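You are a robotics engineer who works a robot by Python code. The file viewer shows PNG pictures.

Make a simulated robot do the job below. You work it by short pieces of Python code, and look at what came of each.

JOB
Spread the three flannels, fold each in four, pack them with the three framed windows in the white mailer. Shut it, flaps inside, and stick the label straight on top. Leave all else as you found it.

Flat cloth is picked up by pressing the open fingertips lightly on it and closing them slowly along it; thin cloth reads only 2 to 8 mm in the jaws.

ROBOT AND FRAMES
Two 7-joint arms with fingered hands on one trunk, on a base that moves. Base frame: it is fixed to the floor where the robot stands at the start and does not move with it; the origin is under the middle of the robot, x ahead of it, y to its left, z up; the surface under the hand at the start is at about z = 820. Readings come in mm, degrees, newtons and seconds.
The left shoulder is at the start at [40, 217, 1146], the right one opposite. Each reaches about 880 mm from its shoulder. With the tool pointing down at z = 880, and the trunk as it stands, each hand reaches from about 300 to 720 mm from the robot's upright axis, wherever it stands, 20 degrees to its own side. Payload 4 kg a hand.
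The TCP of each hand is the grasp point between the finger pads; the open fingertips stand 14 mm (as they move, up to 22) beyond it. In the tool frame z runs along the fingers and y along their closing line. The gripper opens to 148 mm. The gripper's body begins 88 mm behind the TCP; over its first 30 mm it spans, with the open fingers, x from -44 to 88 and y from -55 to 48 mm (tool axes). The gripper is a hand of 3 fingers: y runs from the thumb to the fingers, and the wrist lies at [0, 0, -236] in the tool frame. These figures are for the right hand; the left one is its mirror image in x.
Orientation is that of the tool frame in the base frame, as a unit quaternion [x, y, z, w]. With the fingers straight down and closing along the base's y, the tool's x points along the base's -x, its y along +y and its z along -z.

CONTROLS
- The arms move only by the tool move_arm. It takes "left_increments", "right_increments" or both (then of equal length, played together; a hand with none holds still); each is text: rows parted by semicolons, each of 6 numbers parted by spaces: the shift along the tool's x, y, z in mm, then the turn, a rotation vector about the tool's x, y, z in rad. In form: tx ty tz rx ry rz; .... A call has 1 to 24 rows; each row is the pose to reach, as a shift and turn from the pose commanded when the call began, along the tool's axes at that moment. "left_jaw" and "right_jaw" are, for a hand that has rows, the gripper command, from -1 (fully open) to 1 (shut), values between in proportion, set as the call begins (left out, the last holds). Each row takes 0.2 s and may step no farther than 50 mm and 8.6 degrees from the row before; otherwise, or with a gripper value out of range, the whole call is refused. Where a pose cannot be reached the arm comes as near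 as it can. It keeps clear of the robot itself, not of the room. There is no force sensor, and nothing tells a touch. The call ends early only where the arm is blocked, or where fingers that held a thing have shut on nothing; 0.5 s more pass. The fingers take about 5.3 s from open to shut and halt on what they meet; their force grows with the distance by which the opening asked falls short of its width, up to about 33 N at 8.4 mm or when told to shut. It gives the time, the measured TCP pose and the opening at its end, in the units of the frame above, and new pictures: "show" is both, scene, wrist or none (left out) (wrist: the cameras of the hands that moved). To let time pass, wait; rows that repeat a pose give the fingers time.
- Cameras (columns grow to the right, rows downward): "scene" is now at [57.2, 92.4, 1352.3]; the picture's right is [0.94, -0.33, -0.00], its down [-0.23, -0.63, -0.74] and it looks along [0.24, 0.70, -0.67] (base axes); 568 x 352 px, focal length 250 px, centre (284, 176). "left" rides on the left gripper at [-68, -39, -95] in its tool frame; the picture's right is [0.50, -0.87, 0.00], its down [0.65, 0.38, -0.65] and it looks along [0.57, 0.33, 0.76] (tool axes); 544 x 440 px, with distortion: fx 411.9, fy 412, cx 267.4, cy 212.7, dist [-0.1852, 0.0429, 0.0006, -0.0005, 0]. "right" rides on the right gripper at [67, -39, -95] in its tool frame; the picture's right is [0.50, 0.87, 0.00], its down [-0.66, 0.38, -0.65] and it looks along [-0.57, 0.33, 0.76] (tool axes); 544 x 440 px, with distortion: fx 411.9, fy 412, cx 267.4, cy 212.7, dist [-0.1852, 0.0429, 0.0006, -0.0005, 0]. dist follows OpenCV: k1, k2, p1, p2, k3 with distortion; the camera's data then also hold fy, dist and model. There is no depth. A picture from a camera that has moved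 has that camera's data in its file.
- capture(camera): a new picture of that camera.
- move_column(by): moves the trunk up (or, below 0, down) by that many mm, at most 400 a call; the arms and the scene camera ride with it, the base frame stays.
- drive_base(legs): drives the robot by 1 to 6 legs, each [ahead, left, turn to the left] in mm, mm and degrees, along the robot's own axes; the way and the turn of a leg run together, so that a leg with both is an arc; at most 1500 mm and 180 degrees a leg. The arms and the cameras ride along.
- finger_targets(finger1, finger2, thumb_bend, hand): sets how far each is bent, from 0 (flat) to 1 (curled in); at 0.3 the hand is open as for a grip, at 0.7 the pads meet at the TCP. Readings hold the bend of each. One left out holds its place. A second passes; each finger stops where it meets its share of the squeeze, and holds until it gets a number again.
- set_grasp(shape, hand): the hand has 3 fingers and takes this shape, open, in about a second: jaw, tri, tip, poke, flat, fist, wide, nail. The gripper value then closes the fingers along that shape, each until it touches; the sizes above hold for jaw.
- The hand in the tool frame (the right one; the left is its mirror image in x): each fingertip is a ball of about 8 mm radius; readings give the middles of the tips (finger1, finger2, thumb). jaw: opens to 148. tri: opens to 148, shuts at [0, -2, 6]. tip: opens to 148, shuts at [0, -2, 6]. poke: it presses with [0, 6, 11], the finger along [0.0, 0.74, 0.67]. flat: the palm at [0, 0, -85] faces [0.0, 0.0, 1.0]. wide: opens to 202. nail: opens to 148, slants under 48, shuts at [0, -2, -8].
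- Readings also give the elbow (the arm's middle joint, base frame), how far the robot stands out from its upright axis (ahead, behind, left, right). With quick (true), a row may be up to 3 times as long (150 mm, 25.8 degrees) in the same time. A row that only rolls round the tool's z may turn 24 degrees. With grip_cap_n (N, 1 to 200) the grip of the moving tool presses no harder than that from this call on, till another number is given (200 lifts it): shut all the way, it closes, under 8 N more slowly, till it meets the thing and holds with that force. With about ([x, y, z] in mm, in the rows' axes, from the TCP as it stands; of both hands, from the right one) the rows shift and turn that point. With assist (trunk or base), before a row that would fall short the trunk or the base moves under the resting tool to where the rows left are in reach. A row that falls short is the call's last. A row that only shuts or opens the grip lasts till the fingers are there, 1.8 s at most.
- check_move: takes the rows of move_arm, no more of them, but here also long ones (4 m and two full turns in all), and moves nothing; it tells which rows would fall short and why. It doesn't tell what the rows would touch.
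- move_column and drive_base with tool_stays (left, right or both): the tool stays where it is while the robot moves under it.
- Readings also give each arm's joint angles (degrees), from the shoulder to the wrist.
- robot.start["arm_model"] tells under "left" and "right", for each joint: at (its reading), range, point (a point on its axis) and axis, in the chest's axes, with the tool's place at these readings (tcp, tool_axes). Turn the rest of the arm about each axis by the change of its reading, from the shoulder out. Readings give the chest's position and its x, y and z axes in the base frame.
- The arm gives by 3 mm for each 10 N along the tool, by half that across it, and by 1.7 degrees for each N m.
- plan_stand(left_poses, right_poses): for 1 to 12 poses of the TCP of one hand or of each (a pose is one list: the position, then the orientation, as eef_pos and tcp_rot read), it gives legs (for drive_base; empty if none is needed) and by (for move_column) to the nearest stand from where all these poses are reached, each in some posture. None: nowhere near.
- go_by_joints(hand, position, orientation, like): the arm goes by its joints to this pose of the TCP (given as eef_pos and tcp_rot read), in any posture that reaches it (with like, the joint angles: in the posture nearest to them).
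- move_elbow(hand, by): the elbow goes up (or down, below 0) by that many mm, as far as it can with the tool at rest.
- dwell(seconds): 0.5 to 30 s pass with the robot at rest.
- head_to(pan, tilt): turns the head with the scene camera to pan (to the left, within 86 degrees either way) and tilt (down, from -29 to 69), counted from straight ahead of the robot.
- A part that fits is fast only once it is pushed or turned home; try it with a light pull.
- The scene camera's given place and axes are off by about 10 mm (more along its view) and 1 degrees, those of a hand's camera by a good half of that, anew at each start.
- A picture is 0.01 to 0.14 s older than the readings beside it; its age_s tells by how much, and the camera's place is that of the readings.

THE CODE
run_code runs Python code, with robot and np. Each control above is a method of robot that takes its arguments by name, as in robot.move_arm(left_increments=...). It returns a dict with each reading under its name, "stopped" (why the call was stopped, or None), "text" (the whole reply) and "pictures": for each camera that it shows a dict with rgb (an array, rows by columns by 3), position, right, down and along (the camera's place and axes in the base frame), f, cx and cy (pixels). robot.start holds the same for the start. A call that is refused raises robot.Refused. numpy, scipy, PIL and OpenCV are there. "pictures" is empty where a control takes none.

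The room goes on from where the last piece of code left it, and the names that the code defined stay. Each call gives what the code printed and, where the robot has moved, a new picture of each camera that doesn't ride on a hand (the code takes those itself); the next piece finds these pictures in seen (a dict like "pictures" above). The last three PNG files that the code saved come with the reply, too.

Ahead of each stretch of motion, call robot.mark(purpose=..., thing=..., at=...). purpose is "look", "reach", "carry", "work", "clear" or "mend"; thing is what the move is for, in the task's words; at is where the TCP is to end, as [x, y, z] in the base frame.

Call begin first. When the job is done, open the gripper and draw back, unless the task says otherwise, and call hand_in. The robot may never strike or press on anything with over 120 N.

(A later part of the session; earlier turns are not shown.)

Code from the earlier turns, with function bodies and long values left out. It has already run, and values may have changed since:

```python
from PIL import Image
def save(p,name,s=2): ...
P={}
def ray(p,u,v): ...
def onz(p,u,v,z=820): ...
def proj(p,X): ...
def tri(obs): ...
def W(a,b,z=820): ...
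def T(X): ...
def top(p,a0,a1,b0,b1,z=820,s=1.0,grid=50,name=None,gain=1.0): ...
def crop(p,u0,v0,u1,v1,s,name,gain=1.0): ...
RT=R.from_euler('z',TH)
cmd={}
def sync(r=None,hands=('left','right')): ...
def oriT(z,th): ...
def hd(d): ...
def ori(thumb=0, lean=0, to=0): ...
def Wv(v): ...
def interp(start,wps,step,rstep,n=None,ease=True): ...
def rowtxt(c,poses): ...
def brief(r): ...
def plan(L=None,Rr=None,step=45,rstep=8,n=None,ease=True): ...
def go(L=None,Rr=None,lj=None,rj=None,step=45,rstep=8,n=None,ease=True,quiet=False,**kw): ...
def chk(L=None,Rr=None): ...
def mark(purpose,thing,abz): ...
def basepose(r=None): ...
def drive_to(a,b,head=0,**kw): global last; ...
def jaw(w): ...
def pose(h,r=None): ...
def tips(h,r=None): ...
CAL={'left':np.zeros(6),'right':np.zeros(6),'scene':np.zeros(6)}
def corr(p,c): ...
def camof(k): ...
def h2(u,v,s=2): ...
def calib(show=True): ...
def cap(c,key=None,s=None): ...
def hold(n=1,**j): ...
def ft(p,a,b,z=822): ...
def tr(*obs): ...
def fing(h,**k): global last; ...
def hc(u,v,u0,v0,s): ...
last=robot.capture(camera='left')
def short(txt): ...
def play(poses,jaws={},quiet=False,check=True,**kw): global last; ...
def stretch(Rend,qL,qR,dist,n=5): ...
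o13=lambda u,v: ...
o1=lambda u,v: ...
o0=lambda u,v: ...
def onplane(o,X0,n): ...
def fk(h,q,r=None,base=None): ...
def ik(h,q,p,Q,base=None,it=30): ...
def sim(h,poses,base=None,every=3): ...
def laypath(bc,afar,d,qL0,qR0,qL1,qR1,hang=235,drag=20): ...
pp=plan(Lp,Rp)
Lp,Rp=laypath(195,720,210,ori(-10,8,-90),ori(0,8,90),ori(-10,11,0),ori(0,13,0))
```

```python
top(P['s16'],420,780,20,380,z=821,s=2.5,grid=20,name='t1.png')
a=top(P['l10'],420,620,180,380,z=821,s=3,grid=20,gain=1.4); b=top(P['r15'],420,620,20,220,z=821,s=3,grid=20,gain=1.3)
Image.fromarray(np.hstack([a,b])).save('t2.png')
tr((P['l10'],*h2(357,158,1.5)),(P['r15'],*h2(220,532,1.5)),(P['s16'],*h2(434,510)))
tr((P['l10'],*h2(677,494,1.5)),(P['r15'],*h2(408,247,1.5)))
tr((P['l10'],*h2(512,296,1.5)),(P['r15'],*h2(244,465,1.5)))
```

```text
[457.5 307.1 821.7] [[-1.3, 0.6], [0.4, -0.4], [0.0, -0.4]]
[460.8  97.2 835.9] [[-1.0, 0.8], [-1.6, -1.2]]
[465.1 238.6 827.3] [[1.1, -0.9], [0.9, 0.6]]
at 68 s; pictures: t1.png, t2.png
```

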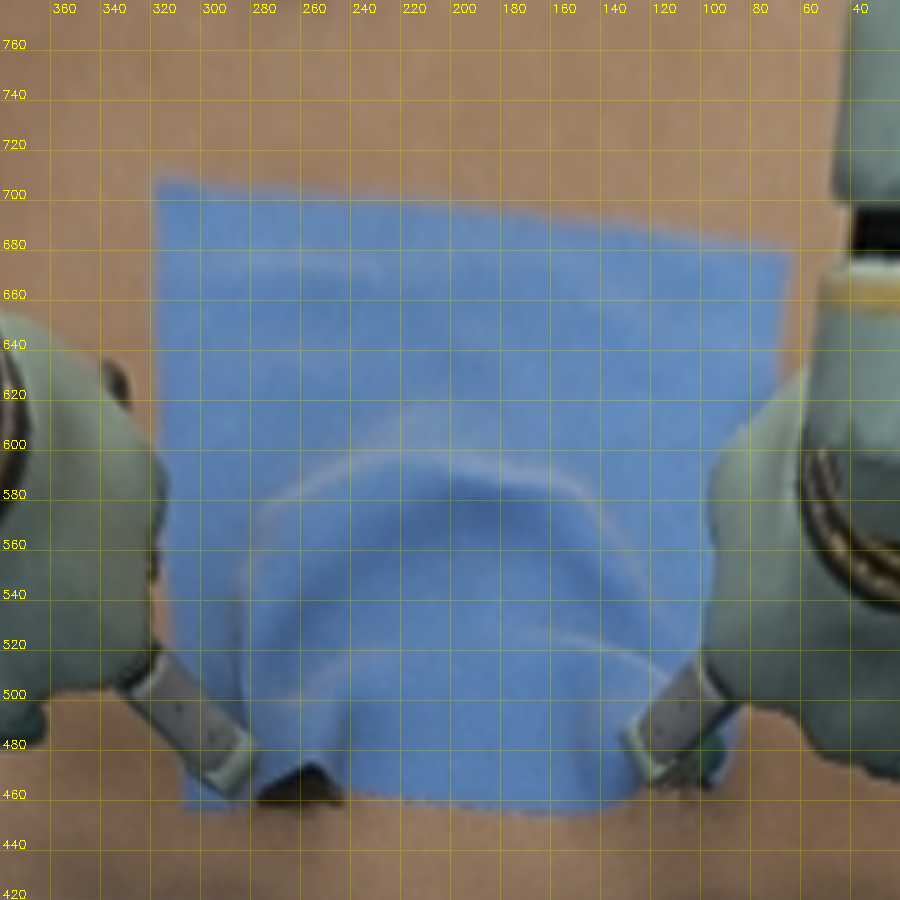

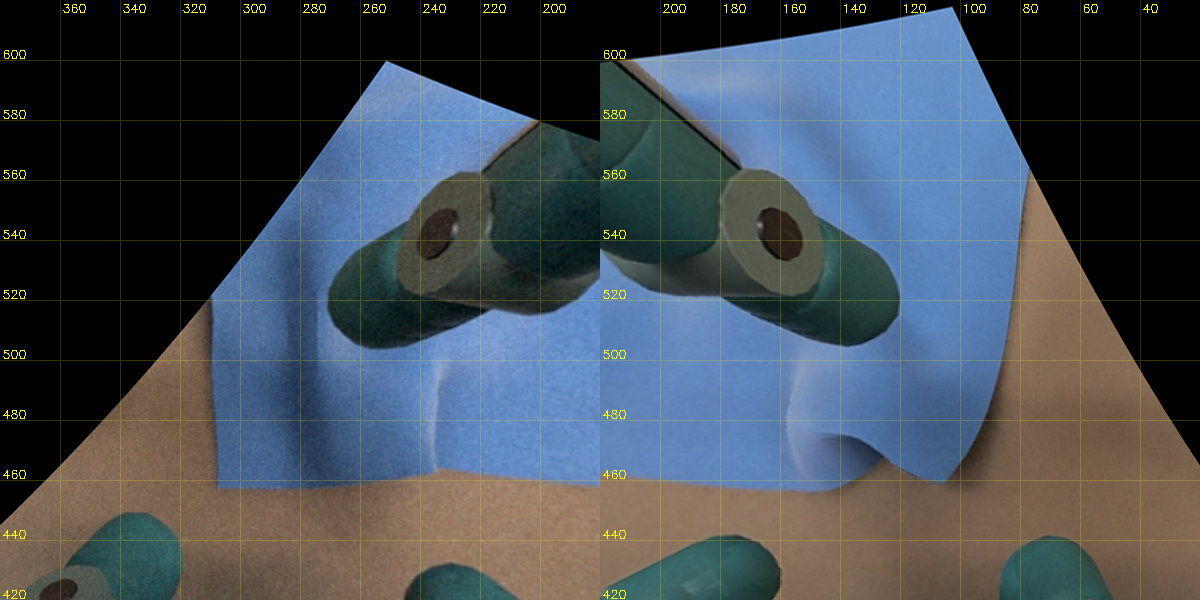

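```python
mark('work','smooth the blue flannel',[468,326,834])
pp=plan([([474,296,862],ori(-10),14),([474,296,846],None,8),([474,297,834],None,6),([468,324,834],None,7)],
        [([480,101,862],ori(0),14),([478,98,848],None,7),([473,90,834],None,8),([456,72,834],None,6.3)],ease=False)
play(pp,{'left':jaw(14),'right':jaw(14)}); print(last['left_fingertips'],last['right_fingertips'])
s=cap('scene','s17'); cap('left','l11',1.5); cap('right','r16',1.5);top(s,400,780,0,380,z=821,s=2.5,grid=20,name='t1.png');
```

```text
t=70.6 stop=None
 l abz=[468. 323. 836.] err=[ 0. -1.  2.] z=[ 0. -0. -1.] th=[ 0.98 -0.17  0.  ] w=11.7 bend=[0.66, 0.66, 0.67] j=[  71   42  -82  130 -143  117   36] elb=[ 413.  598. 1055.]
 r abz=[455.9  72.8 834.9] err=[-0.1  0.8  0.9] z=[ 0.  0. -1.] th=[1. 0. 0.] w=15.6 bend=[0.66, 0.66, 0.66] j=[  97   24 -115  128 -122   82   81] elb=[ 484. -186. 1176.]
[[-12.7, 6.6, 5.5], [12.4, 6.8, 5.9], [-0.5, -13.9, 6.1]] [[12.8, 8.2, 6.0], [-12.4, 7.7, 6.0], [-0.3, -14.7, 6.0]]
at 71 s; pictures: scene, left.png, right.png, t1.png
```

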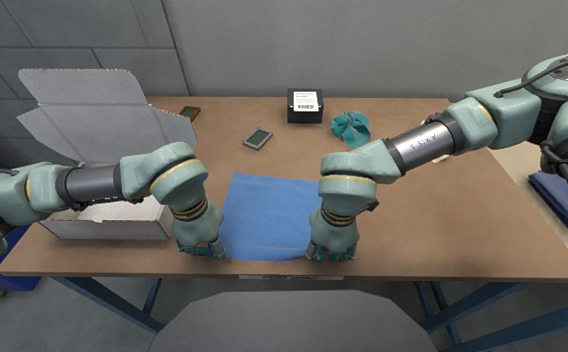

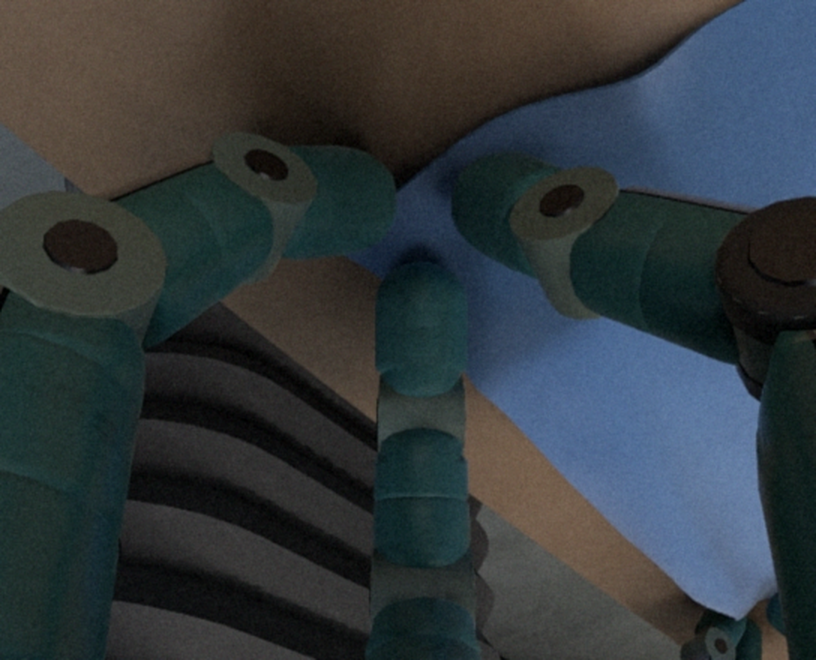

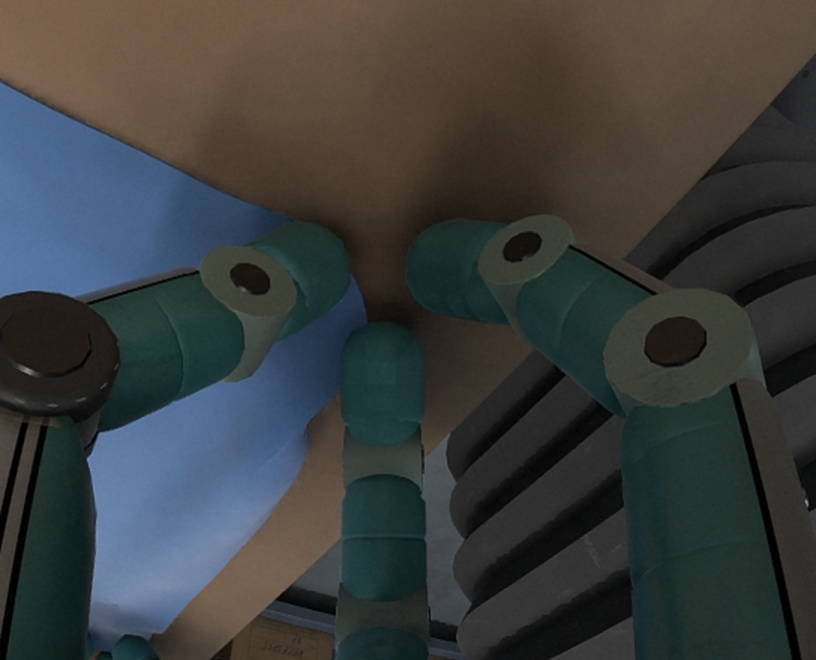

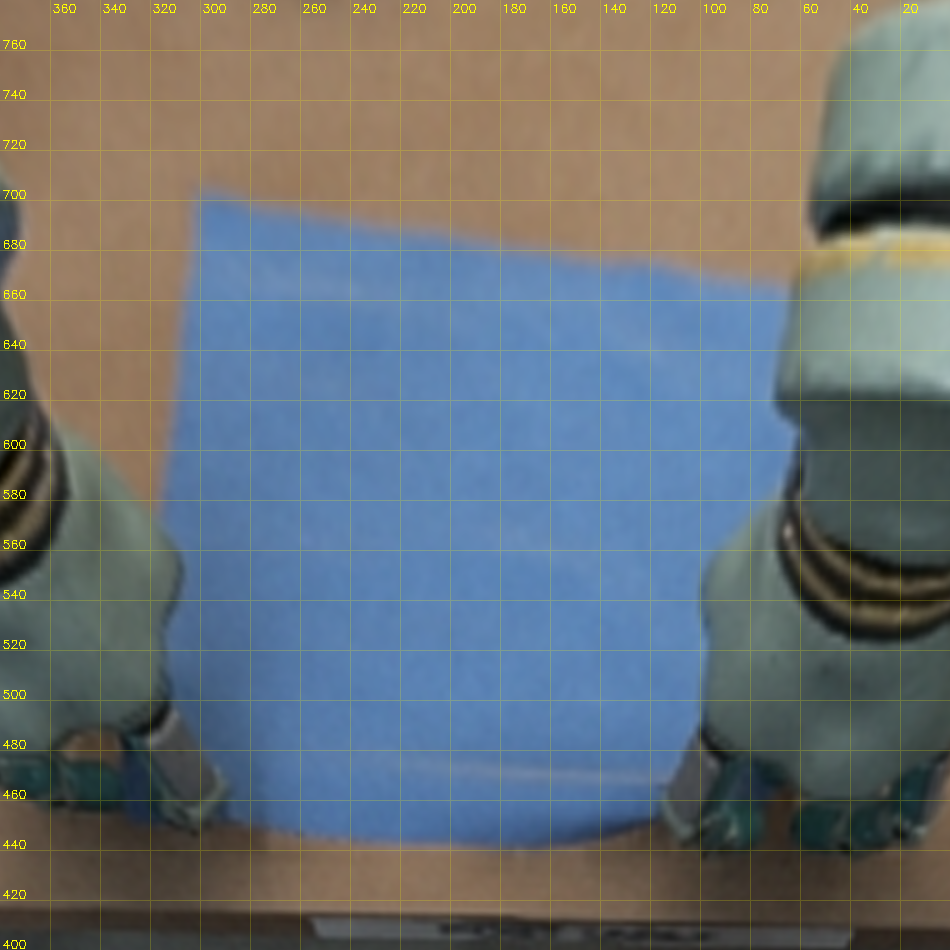

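```python
mark('clear','blue flannel',[480,320,900])
go([([468,324,850],None,10),([480,320,910],None,25)],[([456,72,850],None,10),([462,60,895],None,25)],rj=jaw(56),lj=jaw(56),ease=False)
s=cap('scene','s18'); cap('left','l12',1.5); cap('right','r17',1.5);top(s,400,780,0,380,z=821,s=2.5,grid=20,name='t1.png');
```

```text
t=72.2 stop=None
 l abz=[479.3 320.  910.1] err=[-0.7  0.   0.1] z=[-0.  0. -1.] th=[ 0.98 -0.17 -0.  ] w=56.4 bend=[0.55, 0.55, 0.55] j=[  81   41  -78  129 -134  123   34] elb=[ 429.  592. 1104.]
 r abz=[461.3  60.5 895.4] err=[-0.7  0.5  0.4] z=[ 0.  0. -1.] th=[1. 0. 0.] w=57.2 bend=[0.55, 0.55, 0.54] j=[ 104   28 -110  130 -113   85   75] elb=[ 469. -205. 1219.]
at 72 s; pictures: scene, left.png, right.png, t1.png
```

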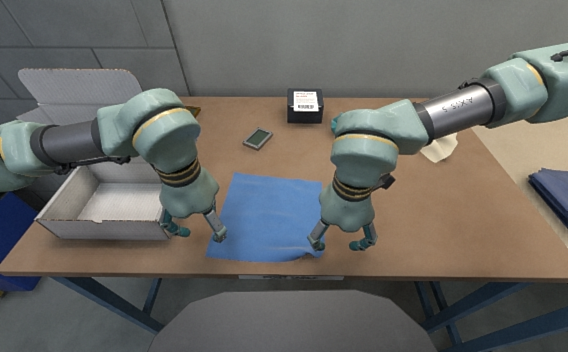

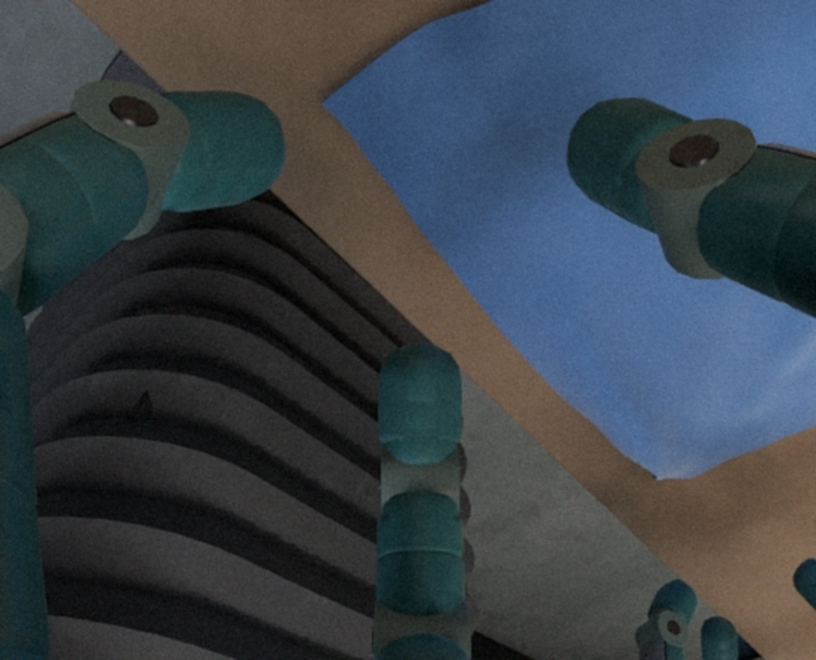

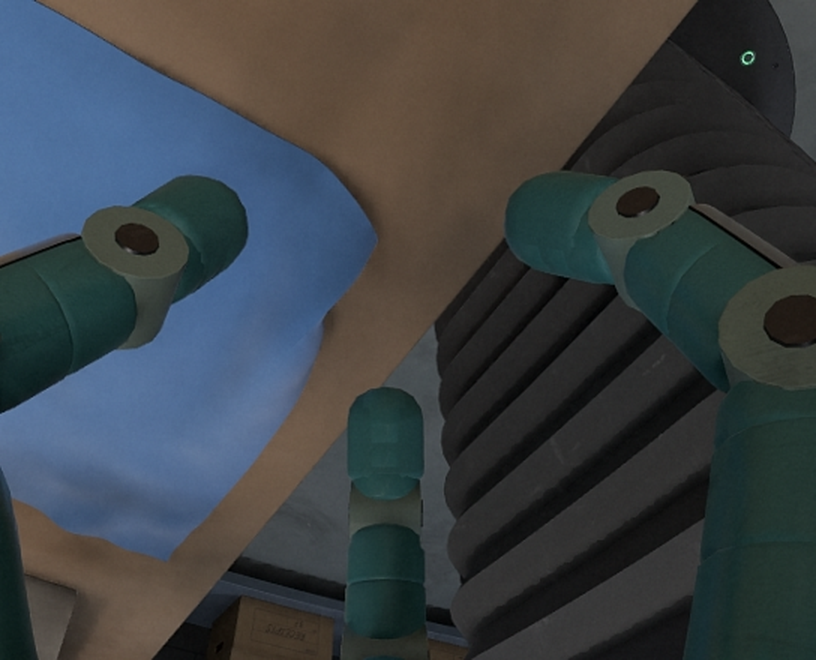

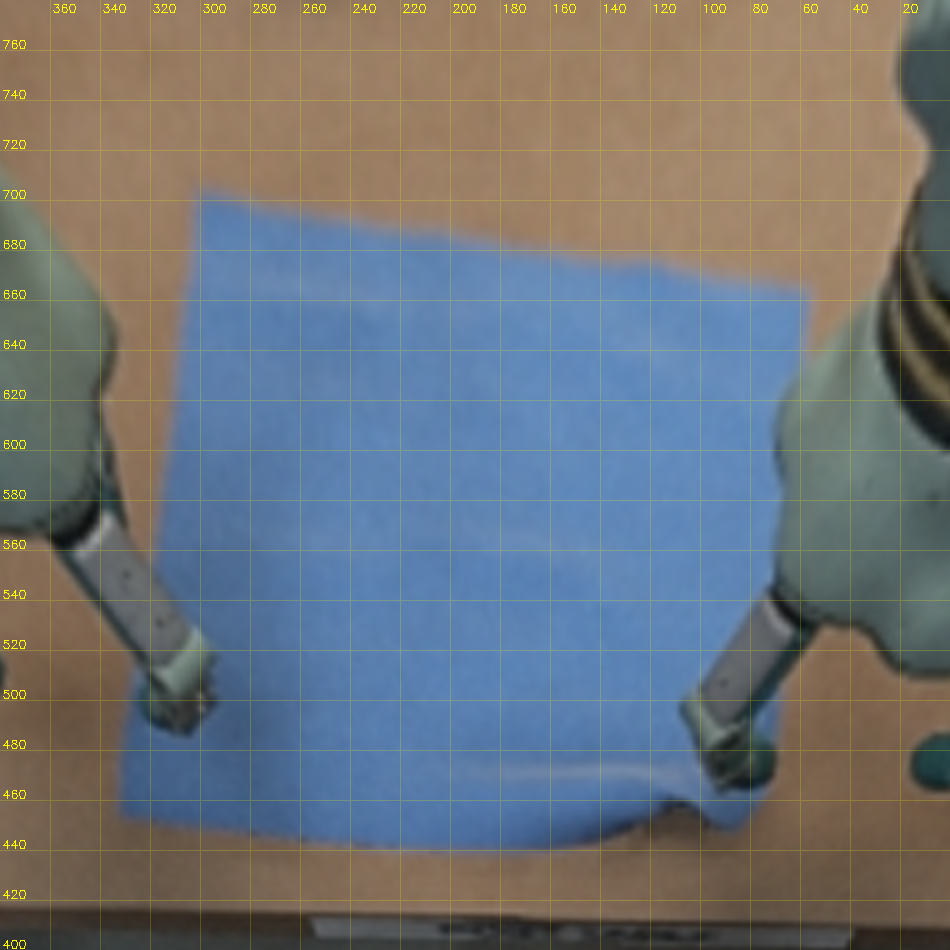

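```python
def tipoff(h,w):
    r=8.5+w/2; s=1 if h=='right' else -1
    return np.array([[s*r*.866,r*.5,6],[-s*r*.866,r*.5,6],[0,-r,6]])
def low(h,q,w,abz):
    o=(RT.inv()*q).apply(tipoff(h,w)); return np.array(abz,float)-o[np.argmin(o[:,2])]
qL=ori(-80,20,90); qR=ori(30,10,90)
l0=low('left',qL,14,[688,290,828]); l1=low('left',qL,14,[722,306,828])
r0=low('right',qR,14,[650,68,828]); r1=low('right',qR,14,[722,80,828])
up=np.array([0,0,1.])
pp=plan([([560,290,905],ori(-50,12,90)),(l0+40*up,qL),(l0+10*up,None,20),(l0,None,8)],[(r0+40*up,qR),(r0+10*up,None,20),(r0,None,8)])
sim('left',pp['left']); sim('right',pp['right'])
```

```text
l 0 [488. 317. 910.] q [  82   40  -80  126 -134  123   29] e0 elb [ 434.  584. 1109.] wr [ 489.  313. 1145.]
l 3 [533. 300. 907.] q [  89   32  -90  113 -133  121    3] e0 elb [ 465.  537. 1141.] wr [ 537.  267. 1140.]
l 6 [599. 294. 897.] q [  94   23 -100   95 -130  117  -27] e0 elb [ 486.  486. 1166.] wr [ 601.  235. 1125.]
l 9 [685. 302. 873.] q [  94   12 -109   68 -127  111  -61] e0 elb [ 502.  421. 1162.] wr [ 685.  222. 1095.]
l 12 [685. 302. 839.] q [  90   12 -109   67 -128  108  -59] e0 elb [ 502.  418. 1138.] wr [ 685.  222. 1060.]
r 0 [475.  62. 894.] q [ 104   28 -111  126 -112   84   69] e0 elb [ 470. -207. 1216.] wr [ 474.   59. 1129.]
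r 3 [553.  71. 886.] q [ 102   27 -112  110 -107   79   43] e0 elb [ 474. -204. 1206.] wr [ 550.   51. 1121.]
r 6 [630.  80. 879.] q [  99   24 -111   90  -99   77   14] e0 elb [ 485. -183. 1188.] wr [ 629.   43. 1111.]
r 9 [650.  82. 851.] q [  95   22 -111   84  -98   75    7] e0 elb [ 490. -173. 1166.] wr [ 650.   41. 1083.]
r 12 [650.  82. 837.] q [  94   22 -111   83  -99   73    7] e0 elb [ 491. -171. 1157.] wr [ 650.   41. 1069.]
at 72 s; pictures: none, as the robot has not moved
```

```python
mark('reach','far corners of the blue flannel',l0)
play(pp,{'left':jaw(14),'right':jaw(14)})
mark('work','draw the blue flannel square',l1)
go([(l1,None,15)],[(r1,None,10)])
s=cap('scene','s19'); top(s,400,780,0,380,z=821,s=2.5,grid=20,name='t1.png');
```

```text
t=75.3 stop=None
 l abz=[685.3 301.6 840. ] err=[ 0.  -0.7  1.1] z=[ 0.    0.34 -0.94] th=[ 0.18 -0.93 -0.33] w=13.5 bend=[0.66, 0.66, 0.66] j=[  91   12 -108   69 -129  109  -58] elb=[ 502.  424. 1142.]
 r abz=[649.6  82.2 837.1] err=[-0.4  0.   0.5] z=[ 0.    0.18 -0.98] th=[0.87 0.49 0.09] w=13.8 bend=[0.67, 0.66, 0.66] j=[  94   23 -111   85  -99   73    8] elb=[ 489. -175. 1160.]
t=77.7 stop=None
 l abz=[719.1 317.2 840.1] err=[-0.2 -1.1  1.2] z=[-0.    0.34 -0.94] th=[ 0.17 -0.93 -0.33] w=14.0 bend=[0.66, 0.66, 0.66] j=[  90   10 -109   56 -127  107  -67] elb=[ 503.  408. 1137.]
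 r abz=[721.1  94.5 837.5] err=[-0.9  0.3  0.9] z=[-0.    0.18 -0.98] th=[0.87 0.49 0.09] w=13.8 bend=[0.66, 0.66, 0.66] j=[  91   13 -110   59  -93   79  -11] elb=[ 504. -113. 1144.]
at 78 s; pictures: scene, t1.png
```

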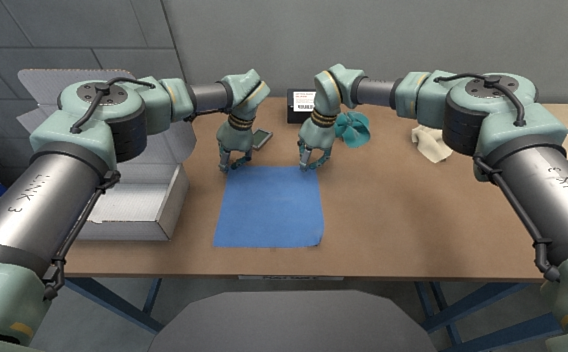

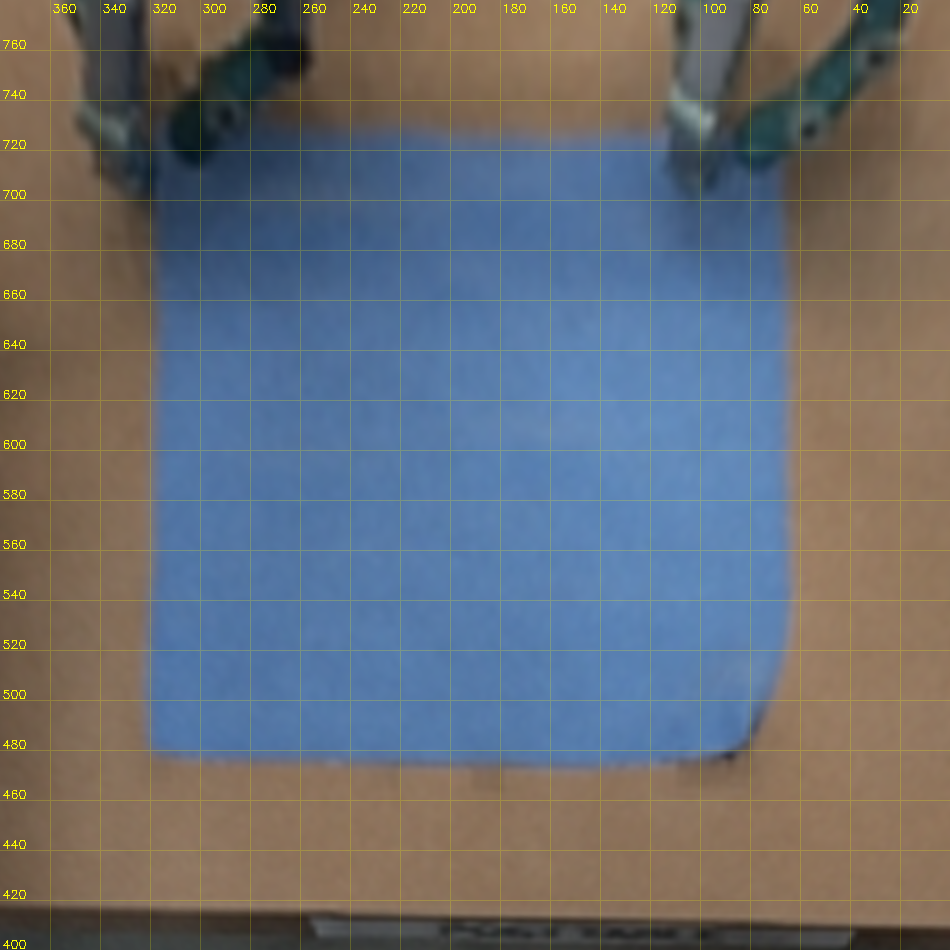

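```python
crop(P['s19'],280,210,340,260,12,'c.png',1.2); cap('right','r18',1.5); cap('left','l13',1.5);
```

```text
at 78 s; pictures: c.png, right.png, left.png
```

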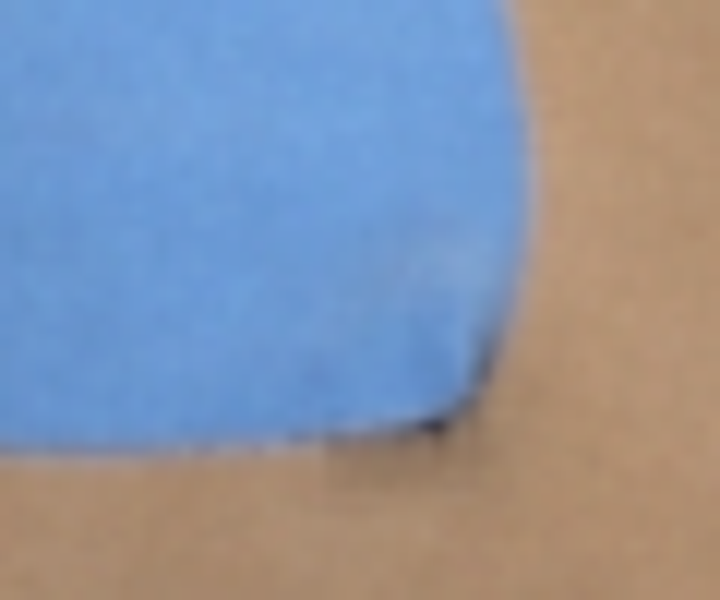

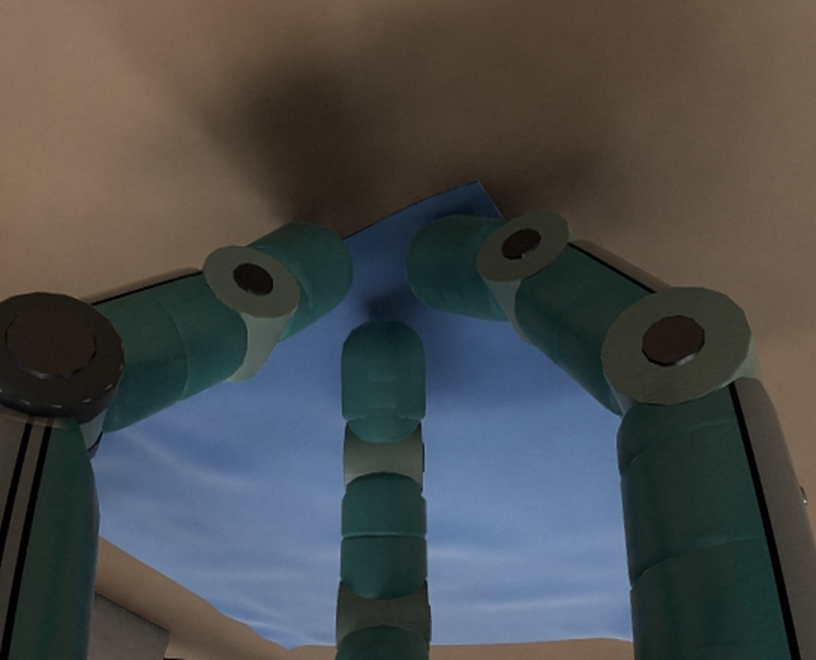

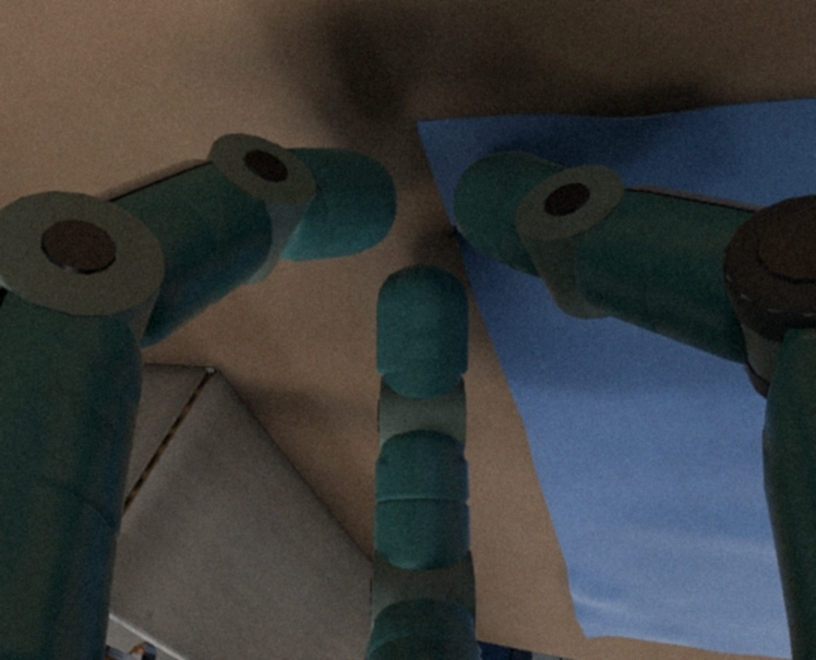

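```python
d=np.array([16,16,0.])
mark('work','draw the blue flannel flat',l1+d)
go([(l1+d,None,8)],[(r1+d,None,8)],ease=False)
s=cap('scene','s20'); top(s,400,780,0,380,z=821,s=2.5,grid=20,name='t1.png');crop(s,290,100,390,160,10,'c.png',1.2);
```

```text
t=78.9 stop=None
 l abz=[735.3 332.5 840.6] err=[ 0.  -1.8  1.7] z=[-0.    0.34 -0.94] th=[ 0.17 -0.93 -0.34] w=14.8 bend=[0.66, 0.66, 0.66] j=[  90    9 -110   50 -126  106  -72] elb=[ 504.  402. 1133.]
 r abz=[737.9 110.2 838. ] err=[-0.1 -0.   1.4] z=[-0.    0.18 -0.98] th=[0.87 0.49 0.09] w=13.3 bend=[0.66, 0.66, 0.66] j=[  90    8 -110   49  -92   82  -16] elb=[ 507.  -82. 1137.]
at 79 s; pictures: scene, t1.png, c.png
```

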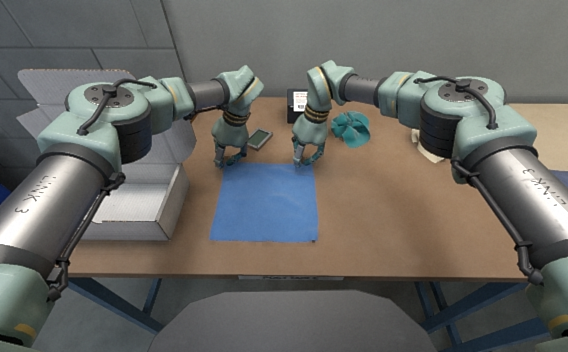

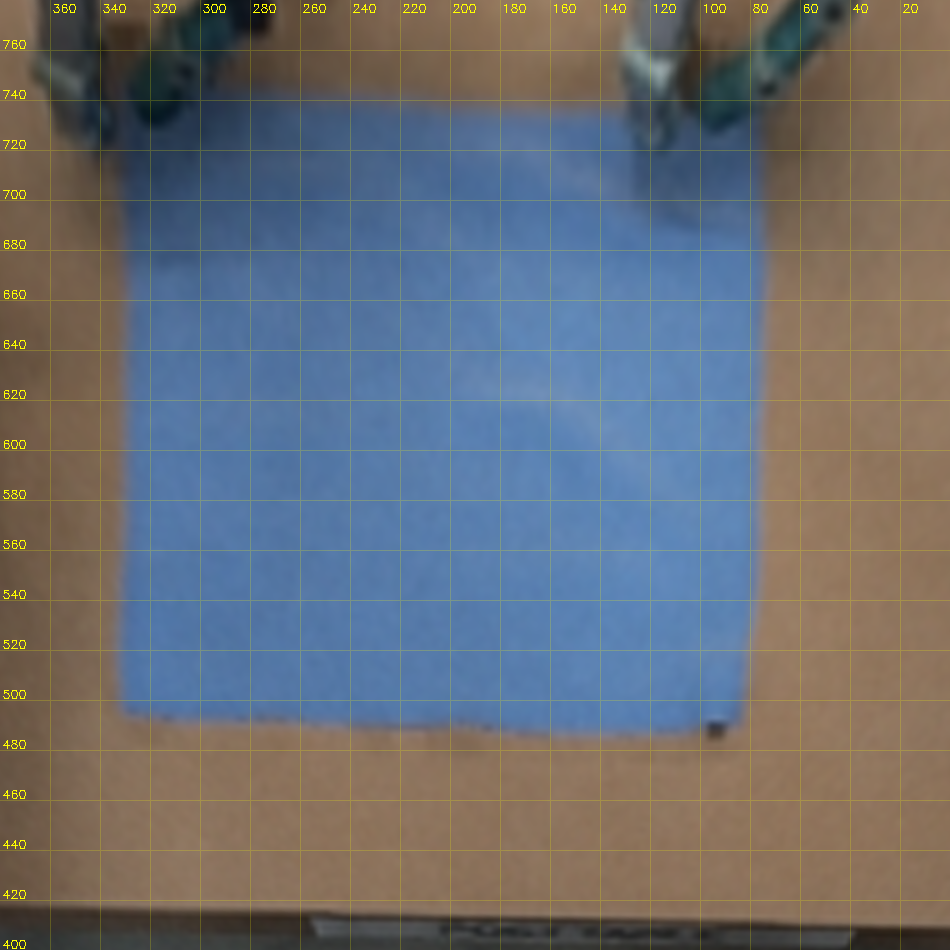

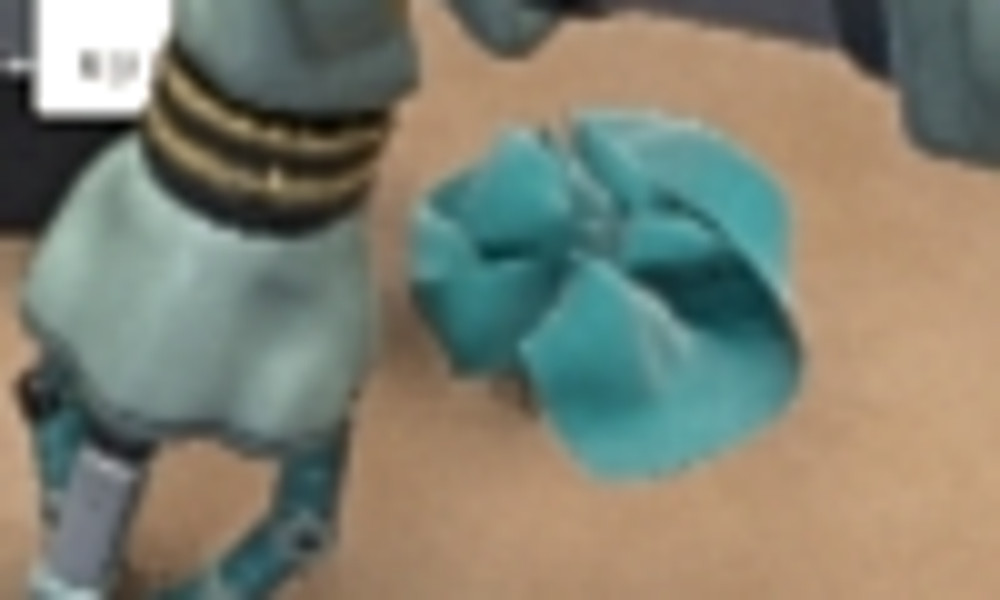

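```python
mark('clear','blue flannel',[560,260,990])
go([(l1+d+15*up,None,12),(l1+d+[-30,-30,70],None),([560,260,990],ori(0,15,-90))],[(r1+d+15*up,None,12),([725,110,900],None),([710,90,935],ori(-60,12,0))],lj=jaw(56),rj=jaw(70))
mark('reach','teal flannel',[815,-70,935])
drive_to(205,-5)
s=cap('scene','s21'); p=cap('right','r19',2); crop(s,250,100,350,170,10,'c.png',1.2);
```

```text
t=82.5 stop=None
 l abz=[560.  260.7 990.3] err=[-0.   0.7  0.3] z=[ 0.   -0.26 -0.97] th=[1. 0. 0.] w=56.7 bend=[0.55, 0.55, 0.54] j=[  83   35  -66  110 -124  118   35] elb=[ 451.  562. 1124.]
 r abz=[709.7  90.9 935.4] err=[-0.3  0.9  0.4] z=[ 0.21 -0.   -0.98] th=[ 0.49 -0.87  0.11] w=69.9 bend=[0.51, 0.51, 0.51] j=[ 105   15 -112   80 -107   82   99] elb=[ 491. -129. 1229.]
t=84.8 stop=None
 l abz=[663.1  93.2 990.4] err=[0. 0. 0.] z=[-0.   -0.26 -0.97] th=[ 1.   -0.01  0.  ] w=56.7 bend=[0.55, 0.55, 0.54] j=[  84   35  -67  110 -124  118   35] elb=[ 559.  395. 1124.]
 r abz=[810.6 -78.6 935.6] err=[0. 0. 0.] z=[ 0.21 -0.   -0.98] th=[ 0.48 -0.87  0.11] w=69.9 bend=[0.51, 0.51, 0.51] j=[ 105   16 -112   80 -107   83   99] elb=[ 590. -296. 1229.]
(array([201.054446 ,  -6.3772834]), -0.3999999999999986) [650.0, 280.0, 480.0, 360.0]
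at 85 s; pictures: scene, right.png, c.png
```

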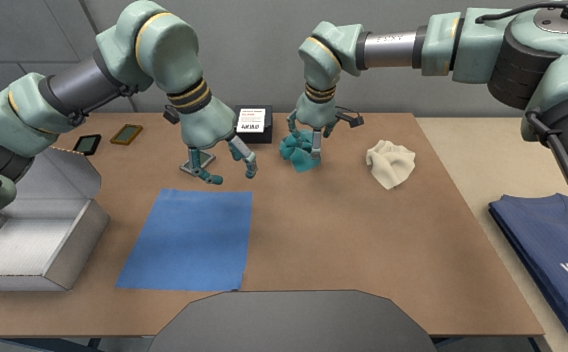

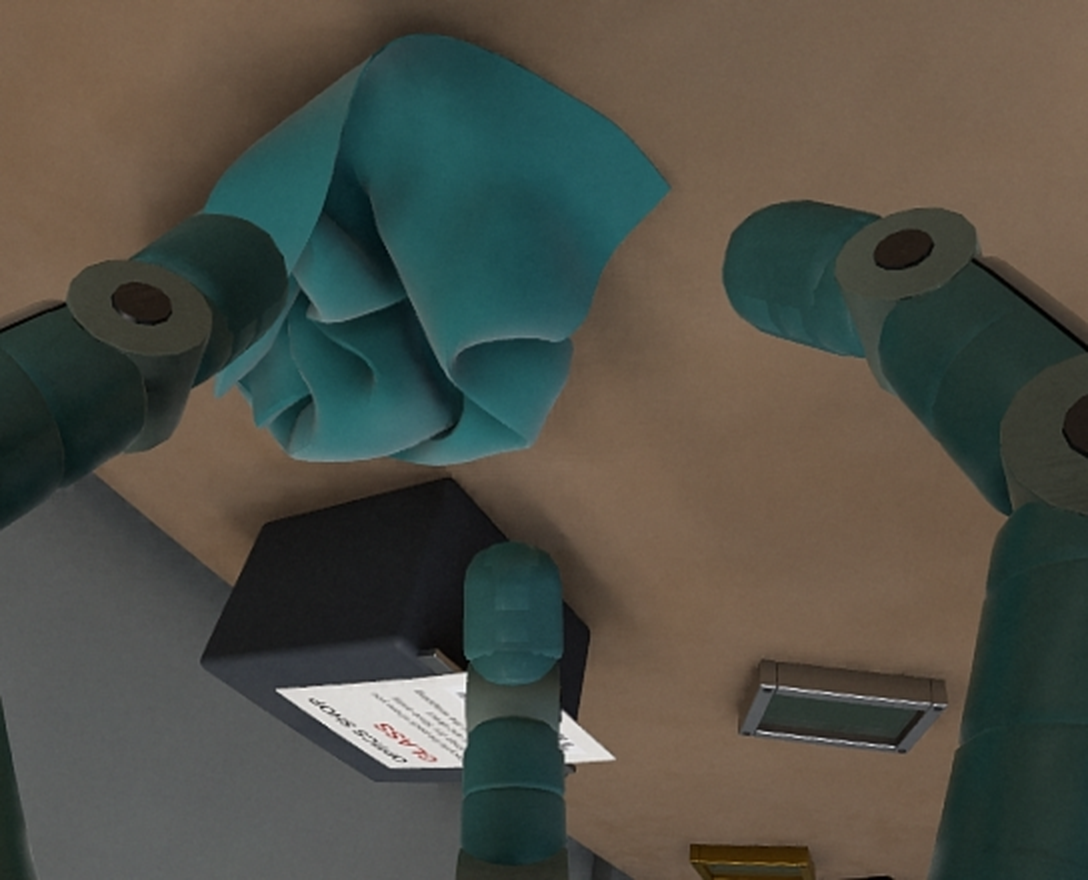

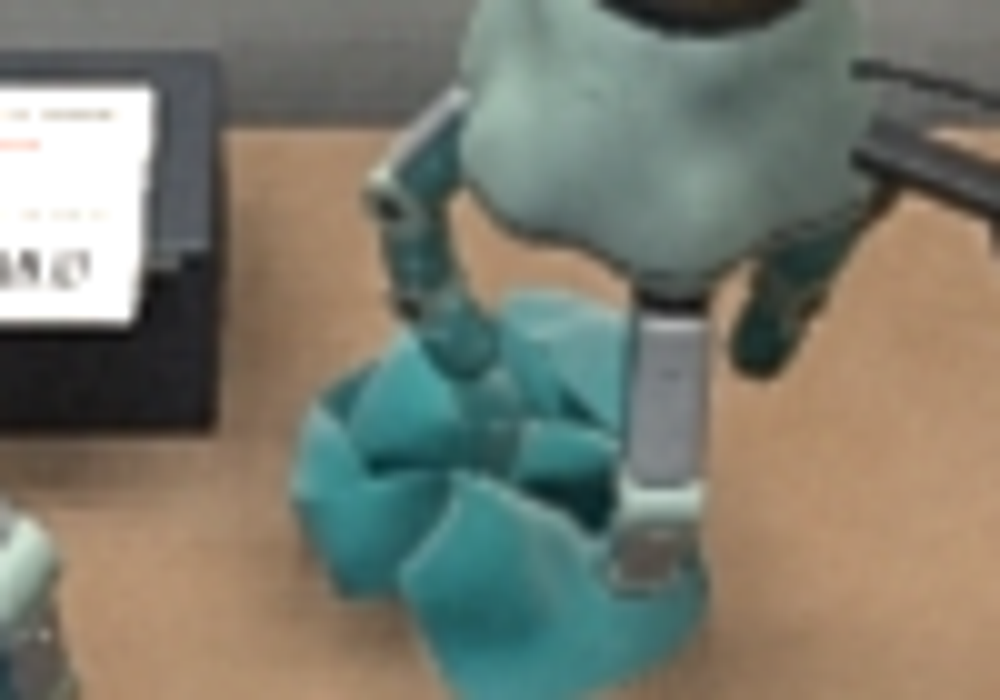

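```python
a=top(P['r19'],760,940,-160,20,z=821,s=4,grid=20,gain=1.4); b=top(P['s3'],760,940,-160,20,z=821,s=4,grid=20,gain=1.2)
Image.fromarray(np.hstack([a,b])).save('t1.png')
crop(P['s21'],270,125,330,180,14,'c.png',1.2);
```

```text
at 85 s; pictures: t1.png, c.png
```

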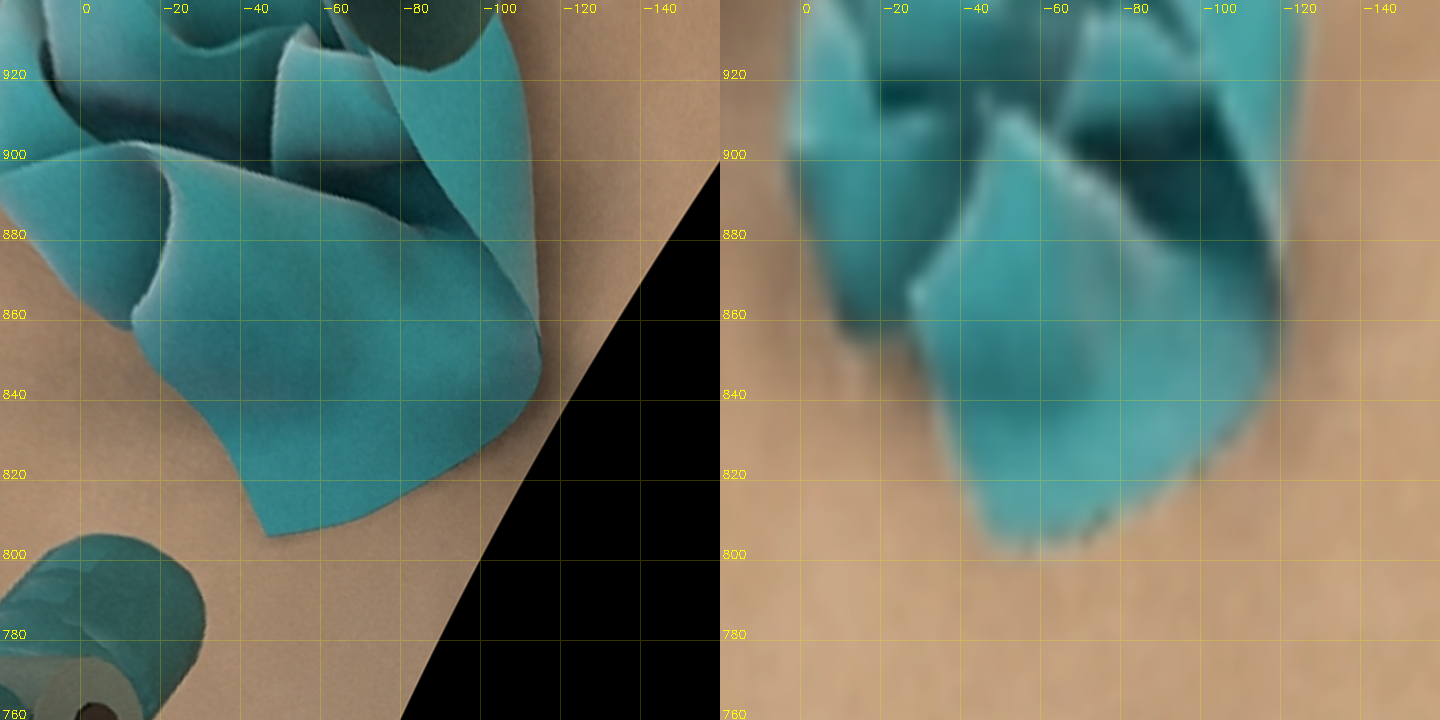

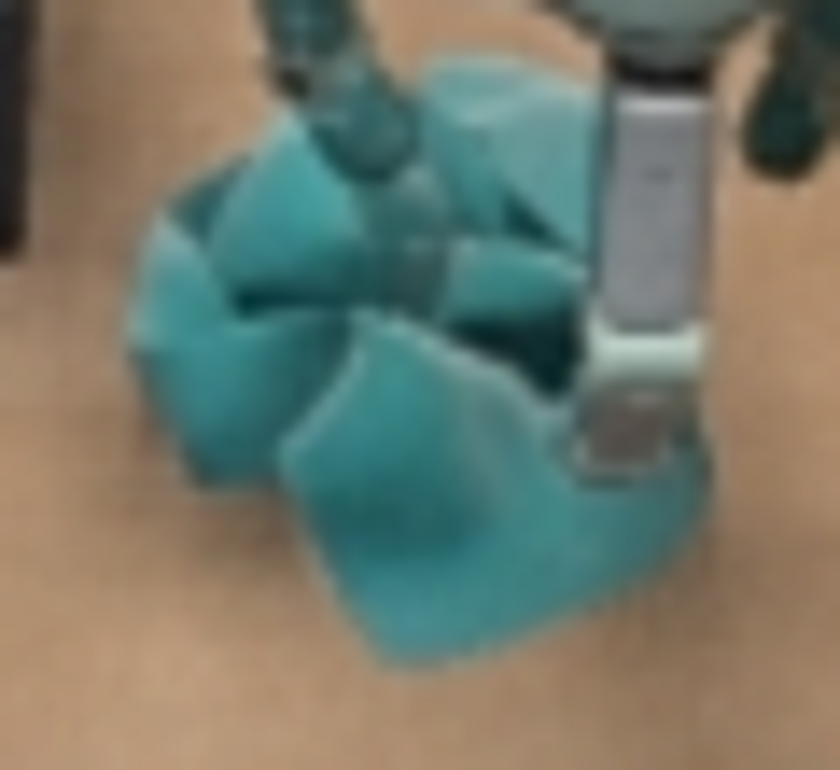

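```python
w=44; ax=-30; g=np.array([806,-47,0.])+(8+8.5+w/2)*hd(ax); q=ori(ax+180+120-360)
print(g)
mark('reach','corner of the teal flannel',g+835*up)
go(Rr=[(g+[-8,4,880],q,30),(g+[-3,1,850],None,15),(g+833.5*up,None,7)],rj=jaw(w))
print([T(t).round(1) for t in tips('right')]); p=cap('right','r20',1.5)
```

```text
[839.34197805 -66.25         0.        ]
t=87.1 stop=None
 l abz=[662.9  93.5 990.4] err=[-0.2  0.3  0. ] z=[ 0.   -0.26 -0.97] th=[ 1.   -0.01  0.  ] w=56.7 bend=[0.55, 0.55, 0.54] j=[  84   35  -67  110 -124  118   35] elb=[ 559.  397. 1124.]
 r abz=[840.1 -65.4 835.2] err=[0.8 0.8 1.7] z=[-0. -0. -1.] th=[ 0. -1.  0.] w=42.6 bend=[0.58, 0.58, 0.59] j=[  90    2 -112   44 -100   89  102] elb=[ 606. -212. 1138.]
[array([813.6, -49.8, 828.7]), array([865.4, -51.1, 828.6]), array([839.7, -96.1, 829.3])]
at 87 s; pictures: scene, right.png
```

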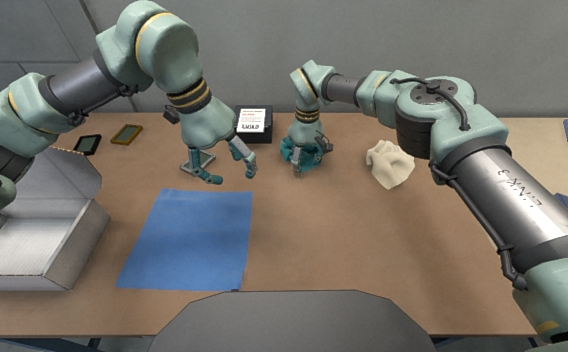

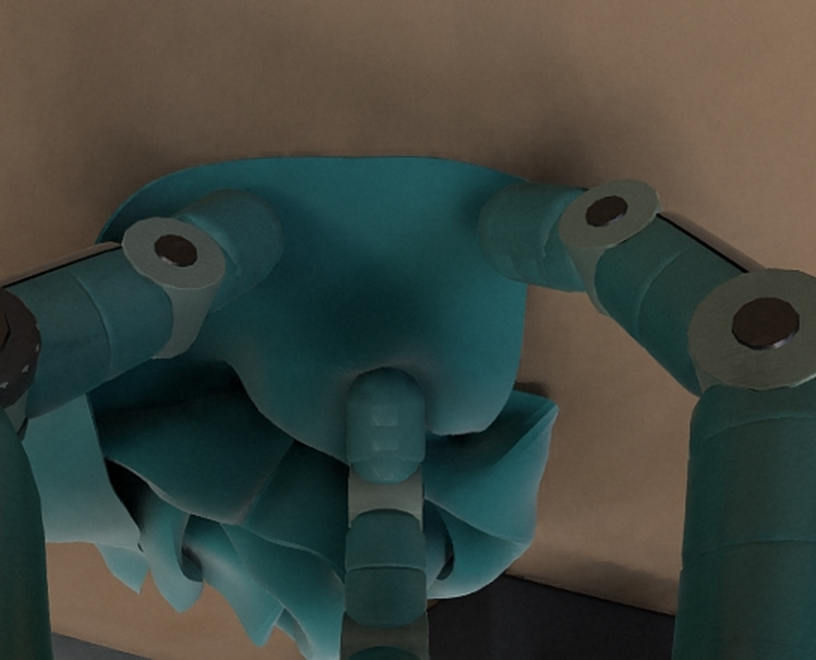

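```python
mark('work','pinch the corner of the teal flannel',g+835*up)
hold(1,rj=1); print(last['right_fingertips']); p=cap('right','r21',1.5)
```

```text
t=89.9 stop=None
 l abz=[663.4  93.5 990.2] err=[ 0.3  0.3 -0.2] z=[-0.   -0.26 -0.97] th=[ 1.   -0.01  0.  ] w=56.7 bend=[0.55, 0.55, 0.54] j=[  84   35  -67  110 -124  118   35] elb=[ 559.  397. 1124.]
 r abz=[839.8 -66.6 833.3] err=[ 0.5 -0.4 -0.2] z=[-0. -0. -1.] th=[ 0. -1.  0.] w=10.4 bend=[0.72, 0.69, 0.73] j=[  90    3 -112   44 -100   89  103] elb=[ 606. -214. 1137.]
[[7.3, 4.9, -1.2], [-9.6, 7.4, 2.9], [0.4, -2.3, 3.2]]
at 90 s; pictures: scene, right.png
```

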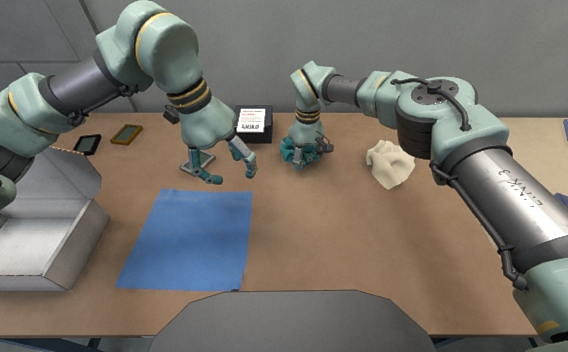

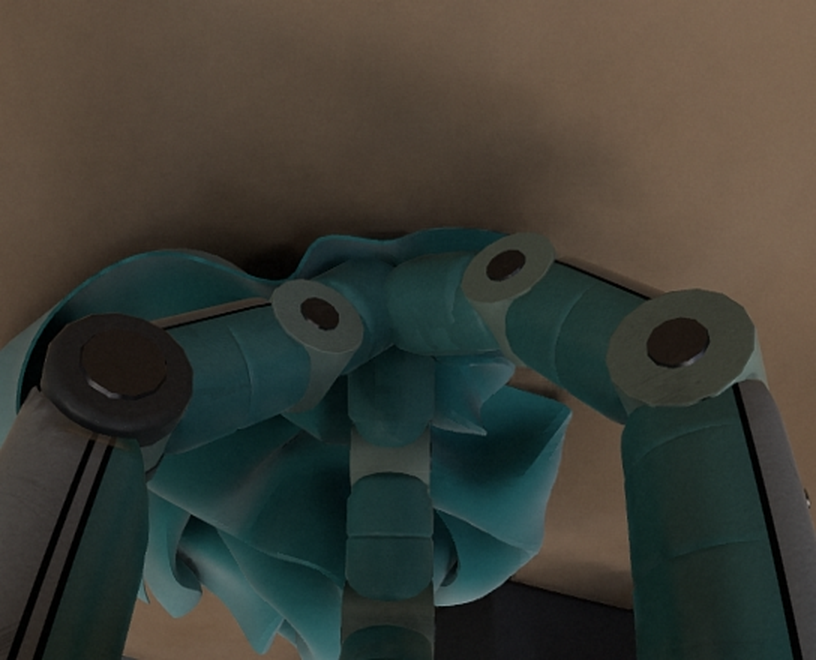

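```python
mark('carry','teal flannel by its corner',g+865*up)
go(Rr=[(g+[-5,0,865],None,10)]); print(last['right_fingertips']); p=cap('right','r22',1.5); s=cap('scene','s22'); crop(s,270,125,340,180,12,'c.png',1.2);
```

```text
t=91.3 stop=None
 l abz=[663.4  93.4 990.2] err=[ 0.3  0.2 -0.2] z=[-0.   -0.26 -0.97] th=[ 1.   -0.01  0.  ] w=56.7 bend=[0.55, 0.55, 0.54] j=[  84   35  -67  110 -124  118   35] elb=[ 559.  397. 1124.]
 r abz=[834.3 -66.7 864.8] err=[-0.1 -0.5 -0.2] z=[-0. -0. -1.] th=[ 0. -1.  0.] w=10.4 bend=[0.72, 0.7, 0.73] j=[  94    4 -112   49 -100   91  104] elb=[ 606. -227. 1161.]
[[6.8, 4.1, -0.8], [-9.6, 7.4, 2.9], [0.4, -2.3, 3.2]]
at 91 s; pictures: scene, right.png, c.png
```

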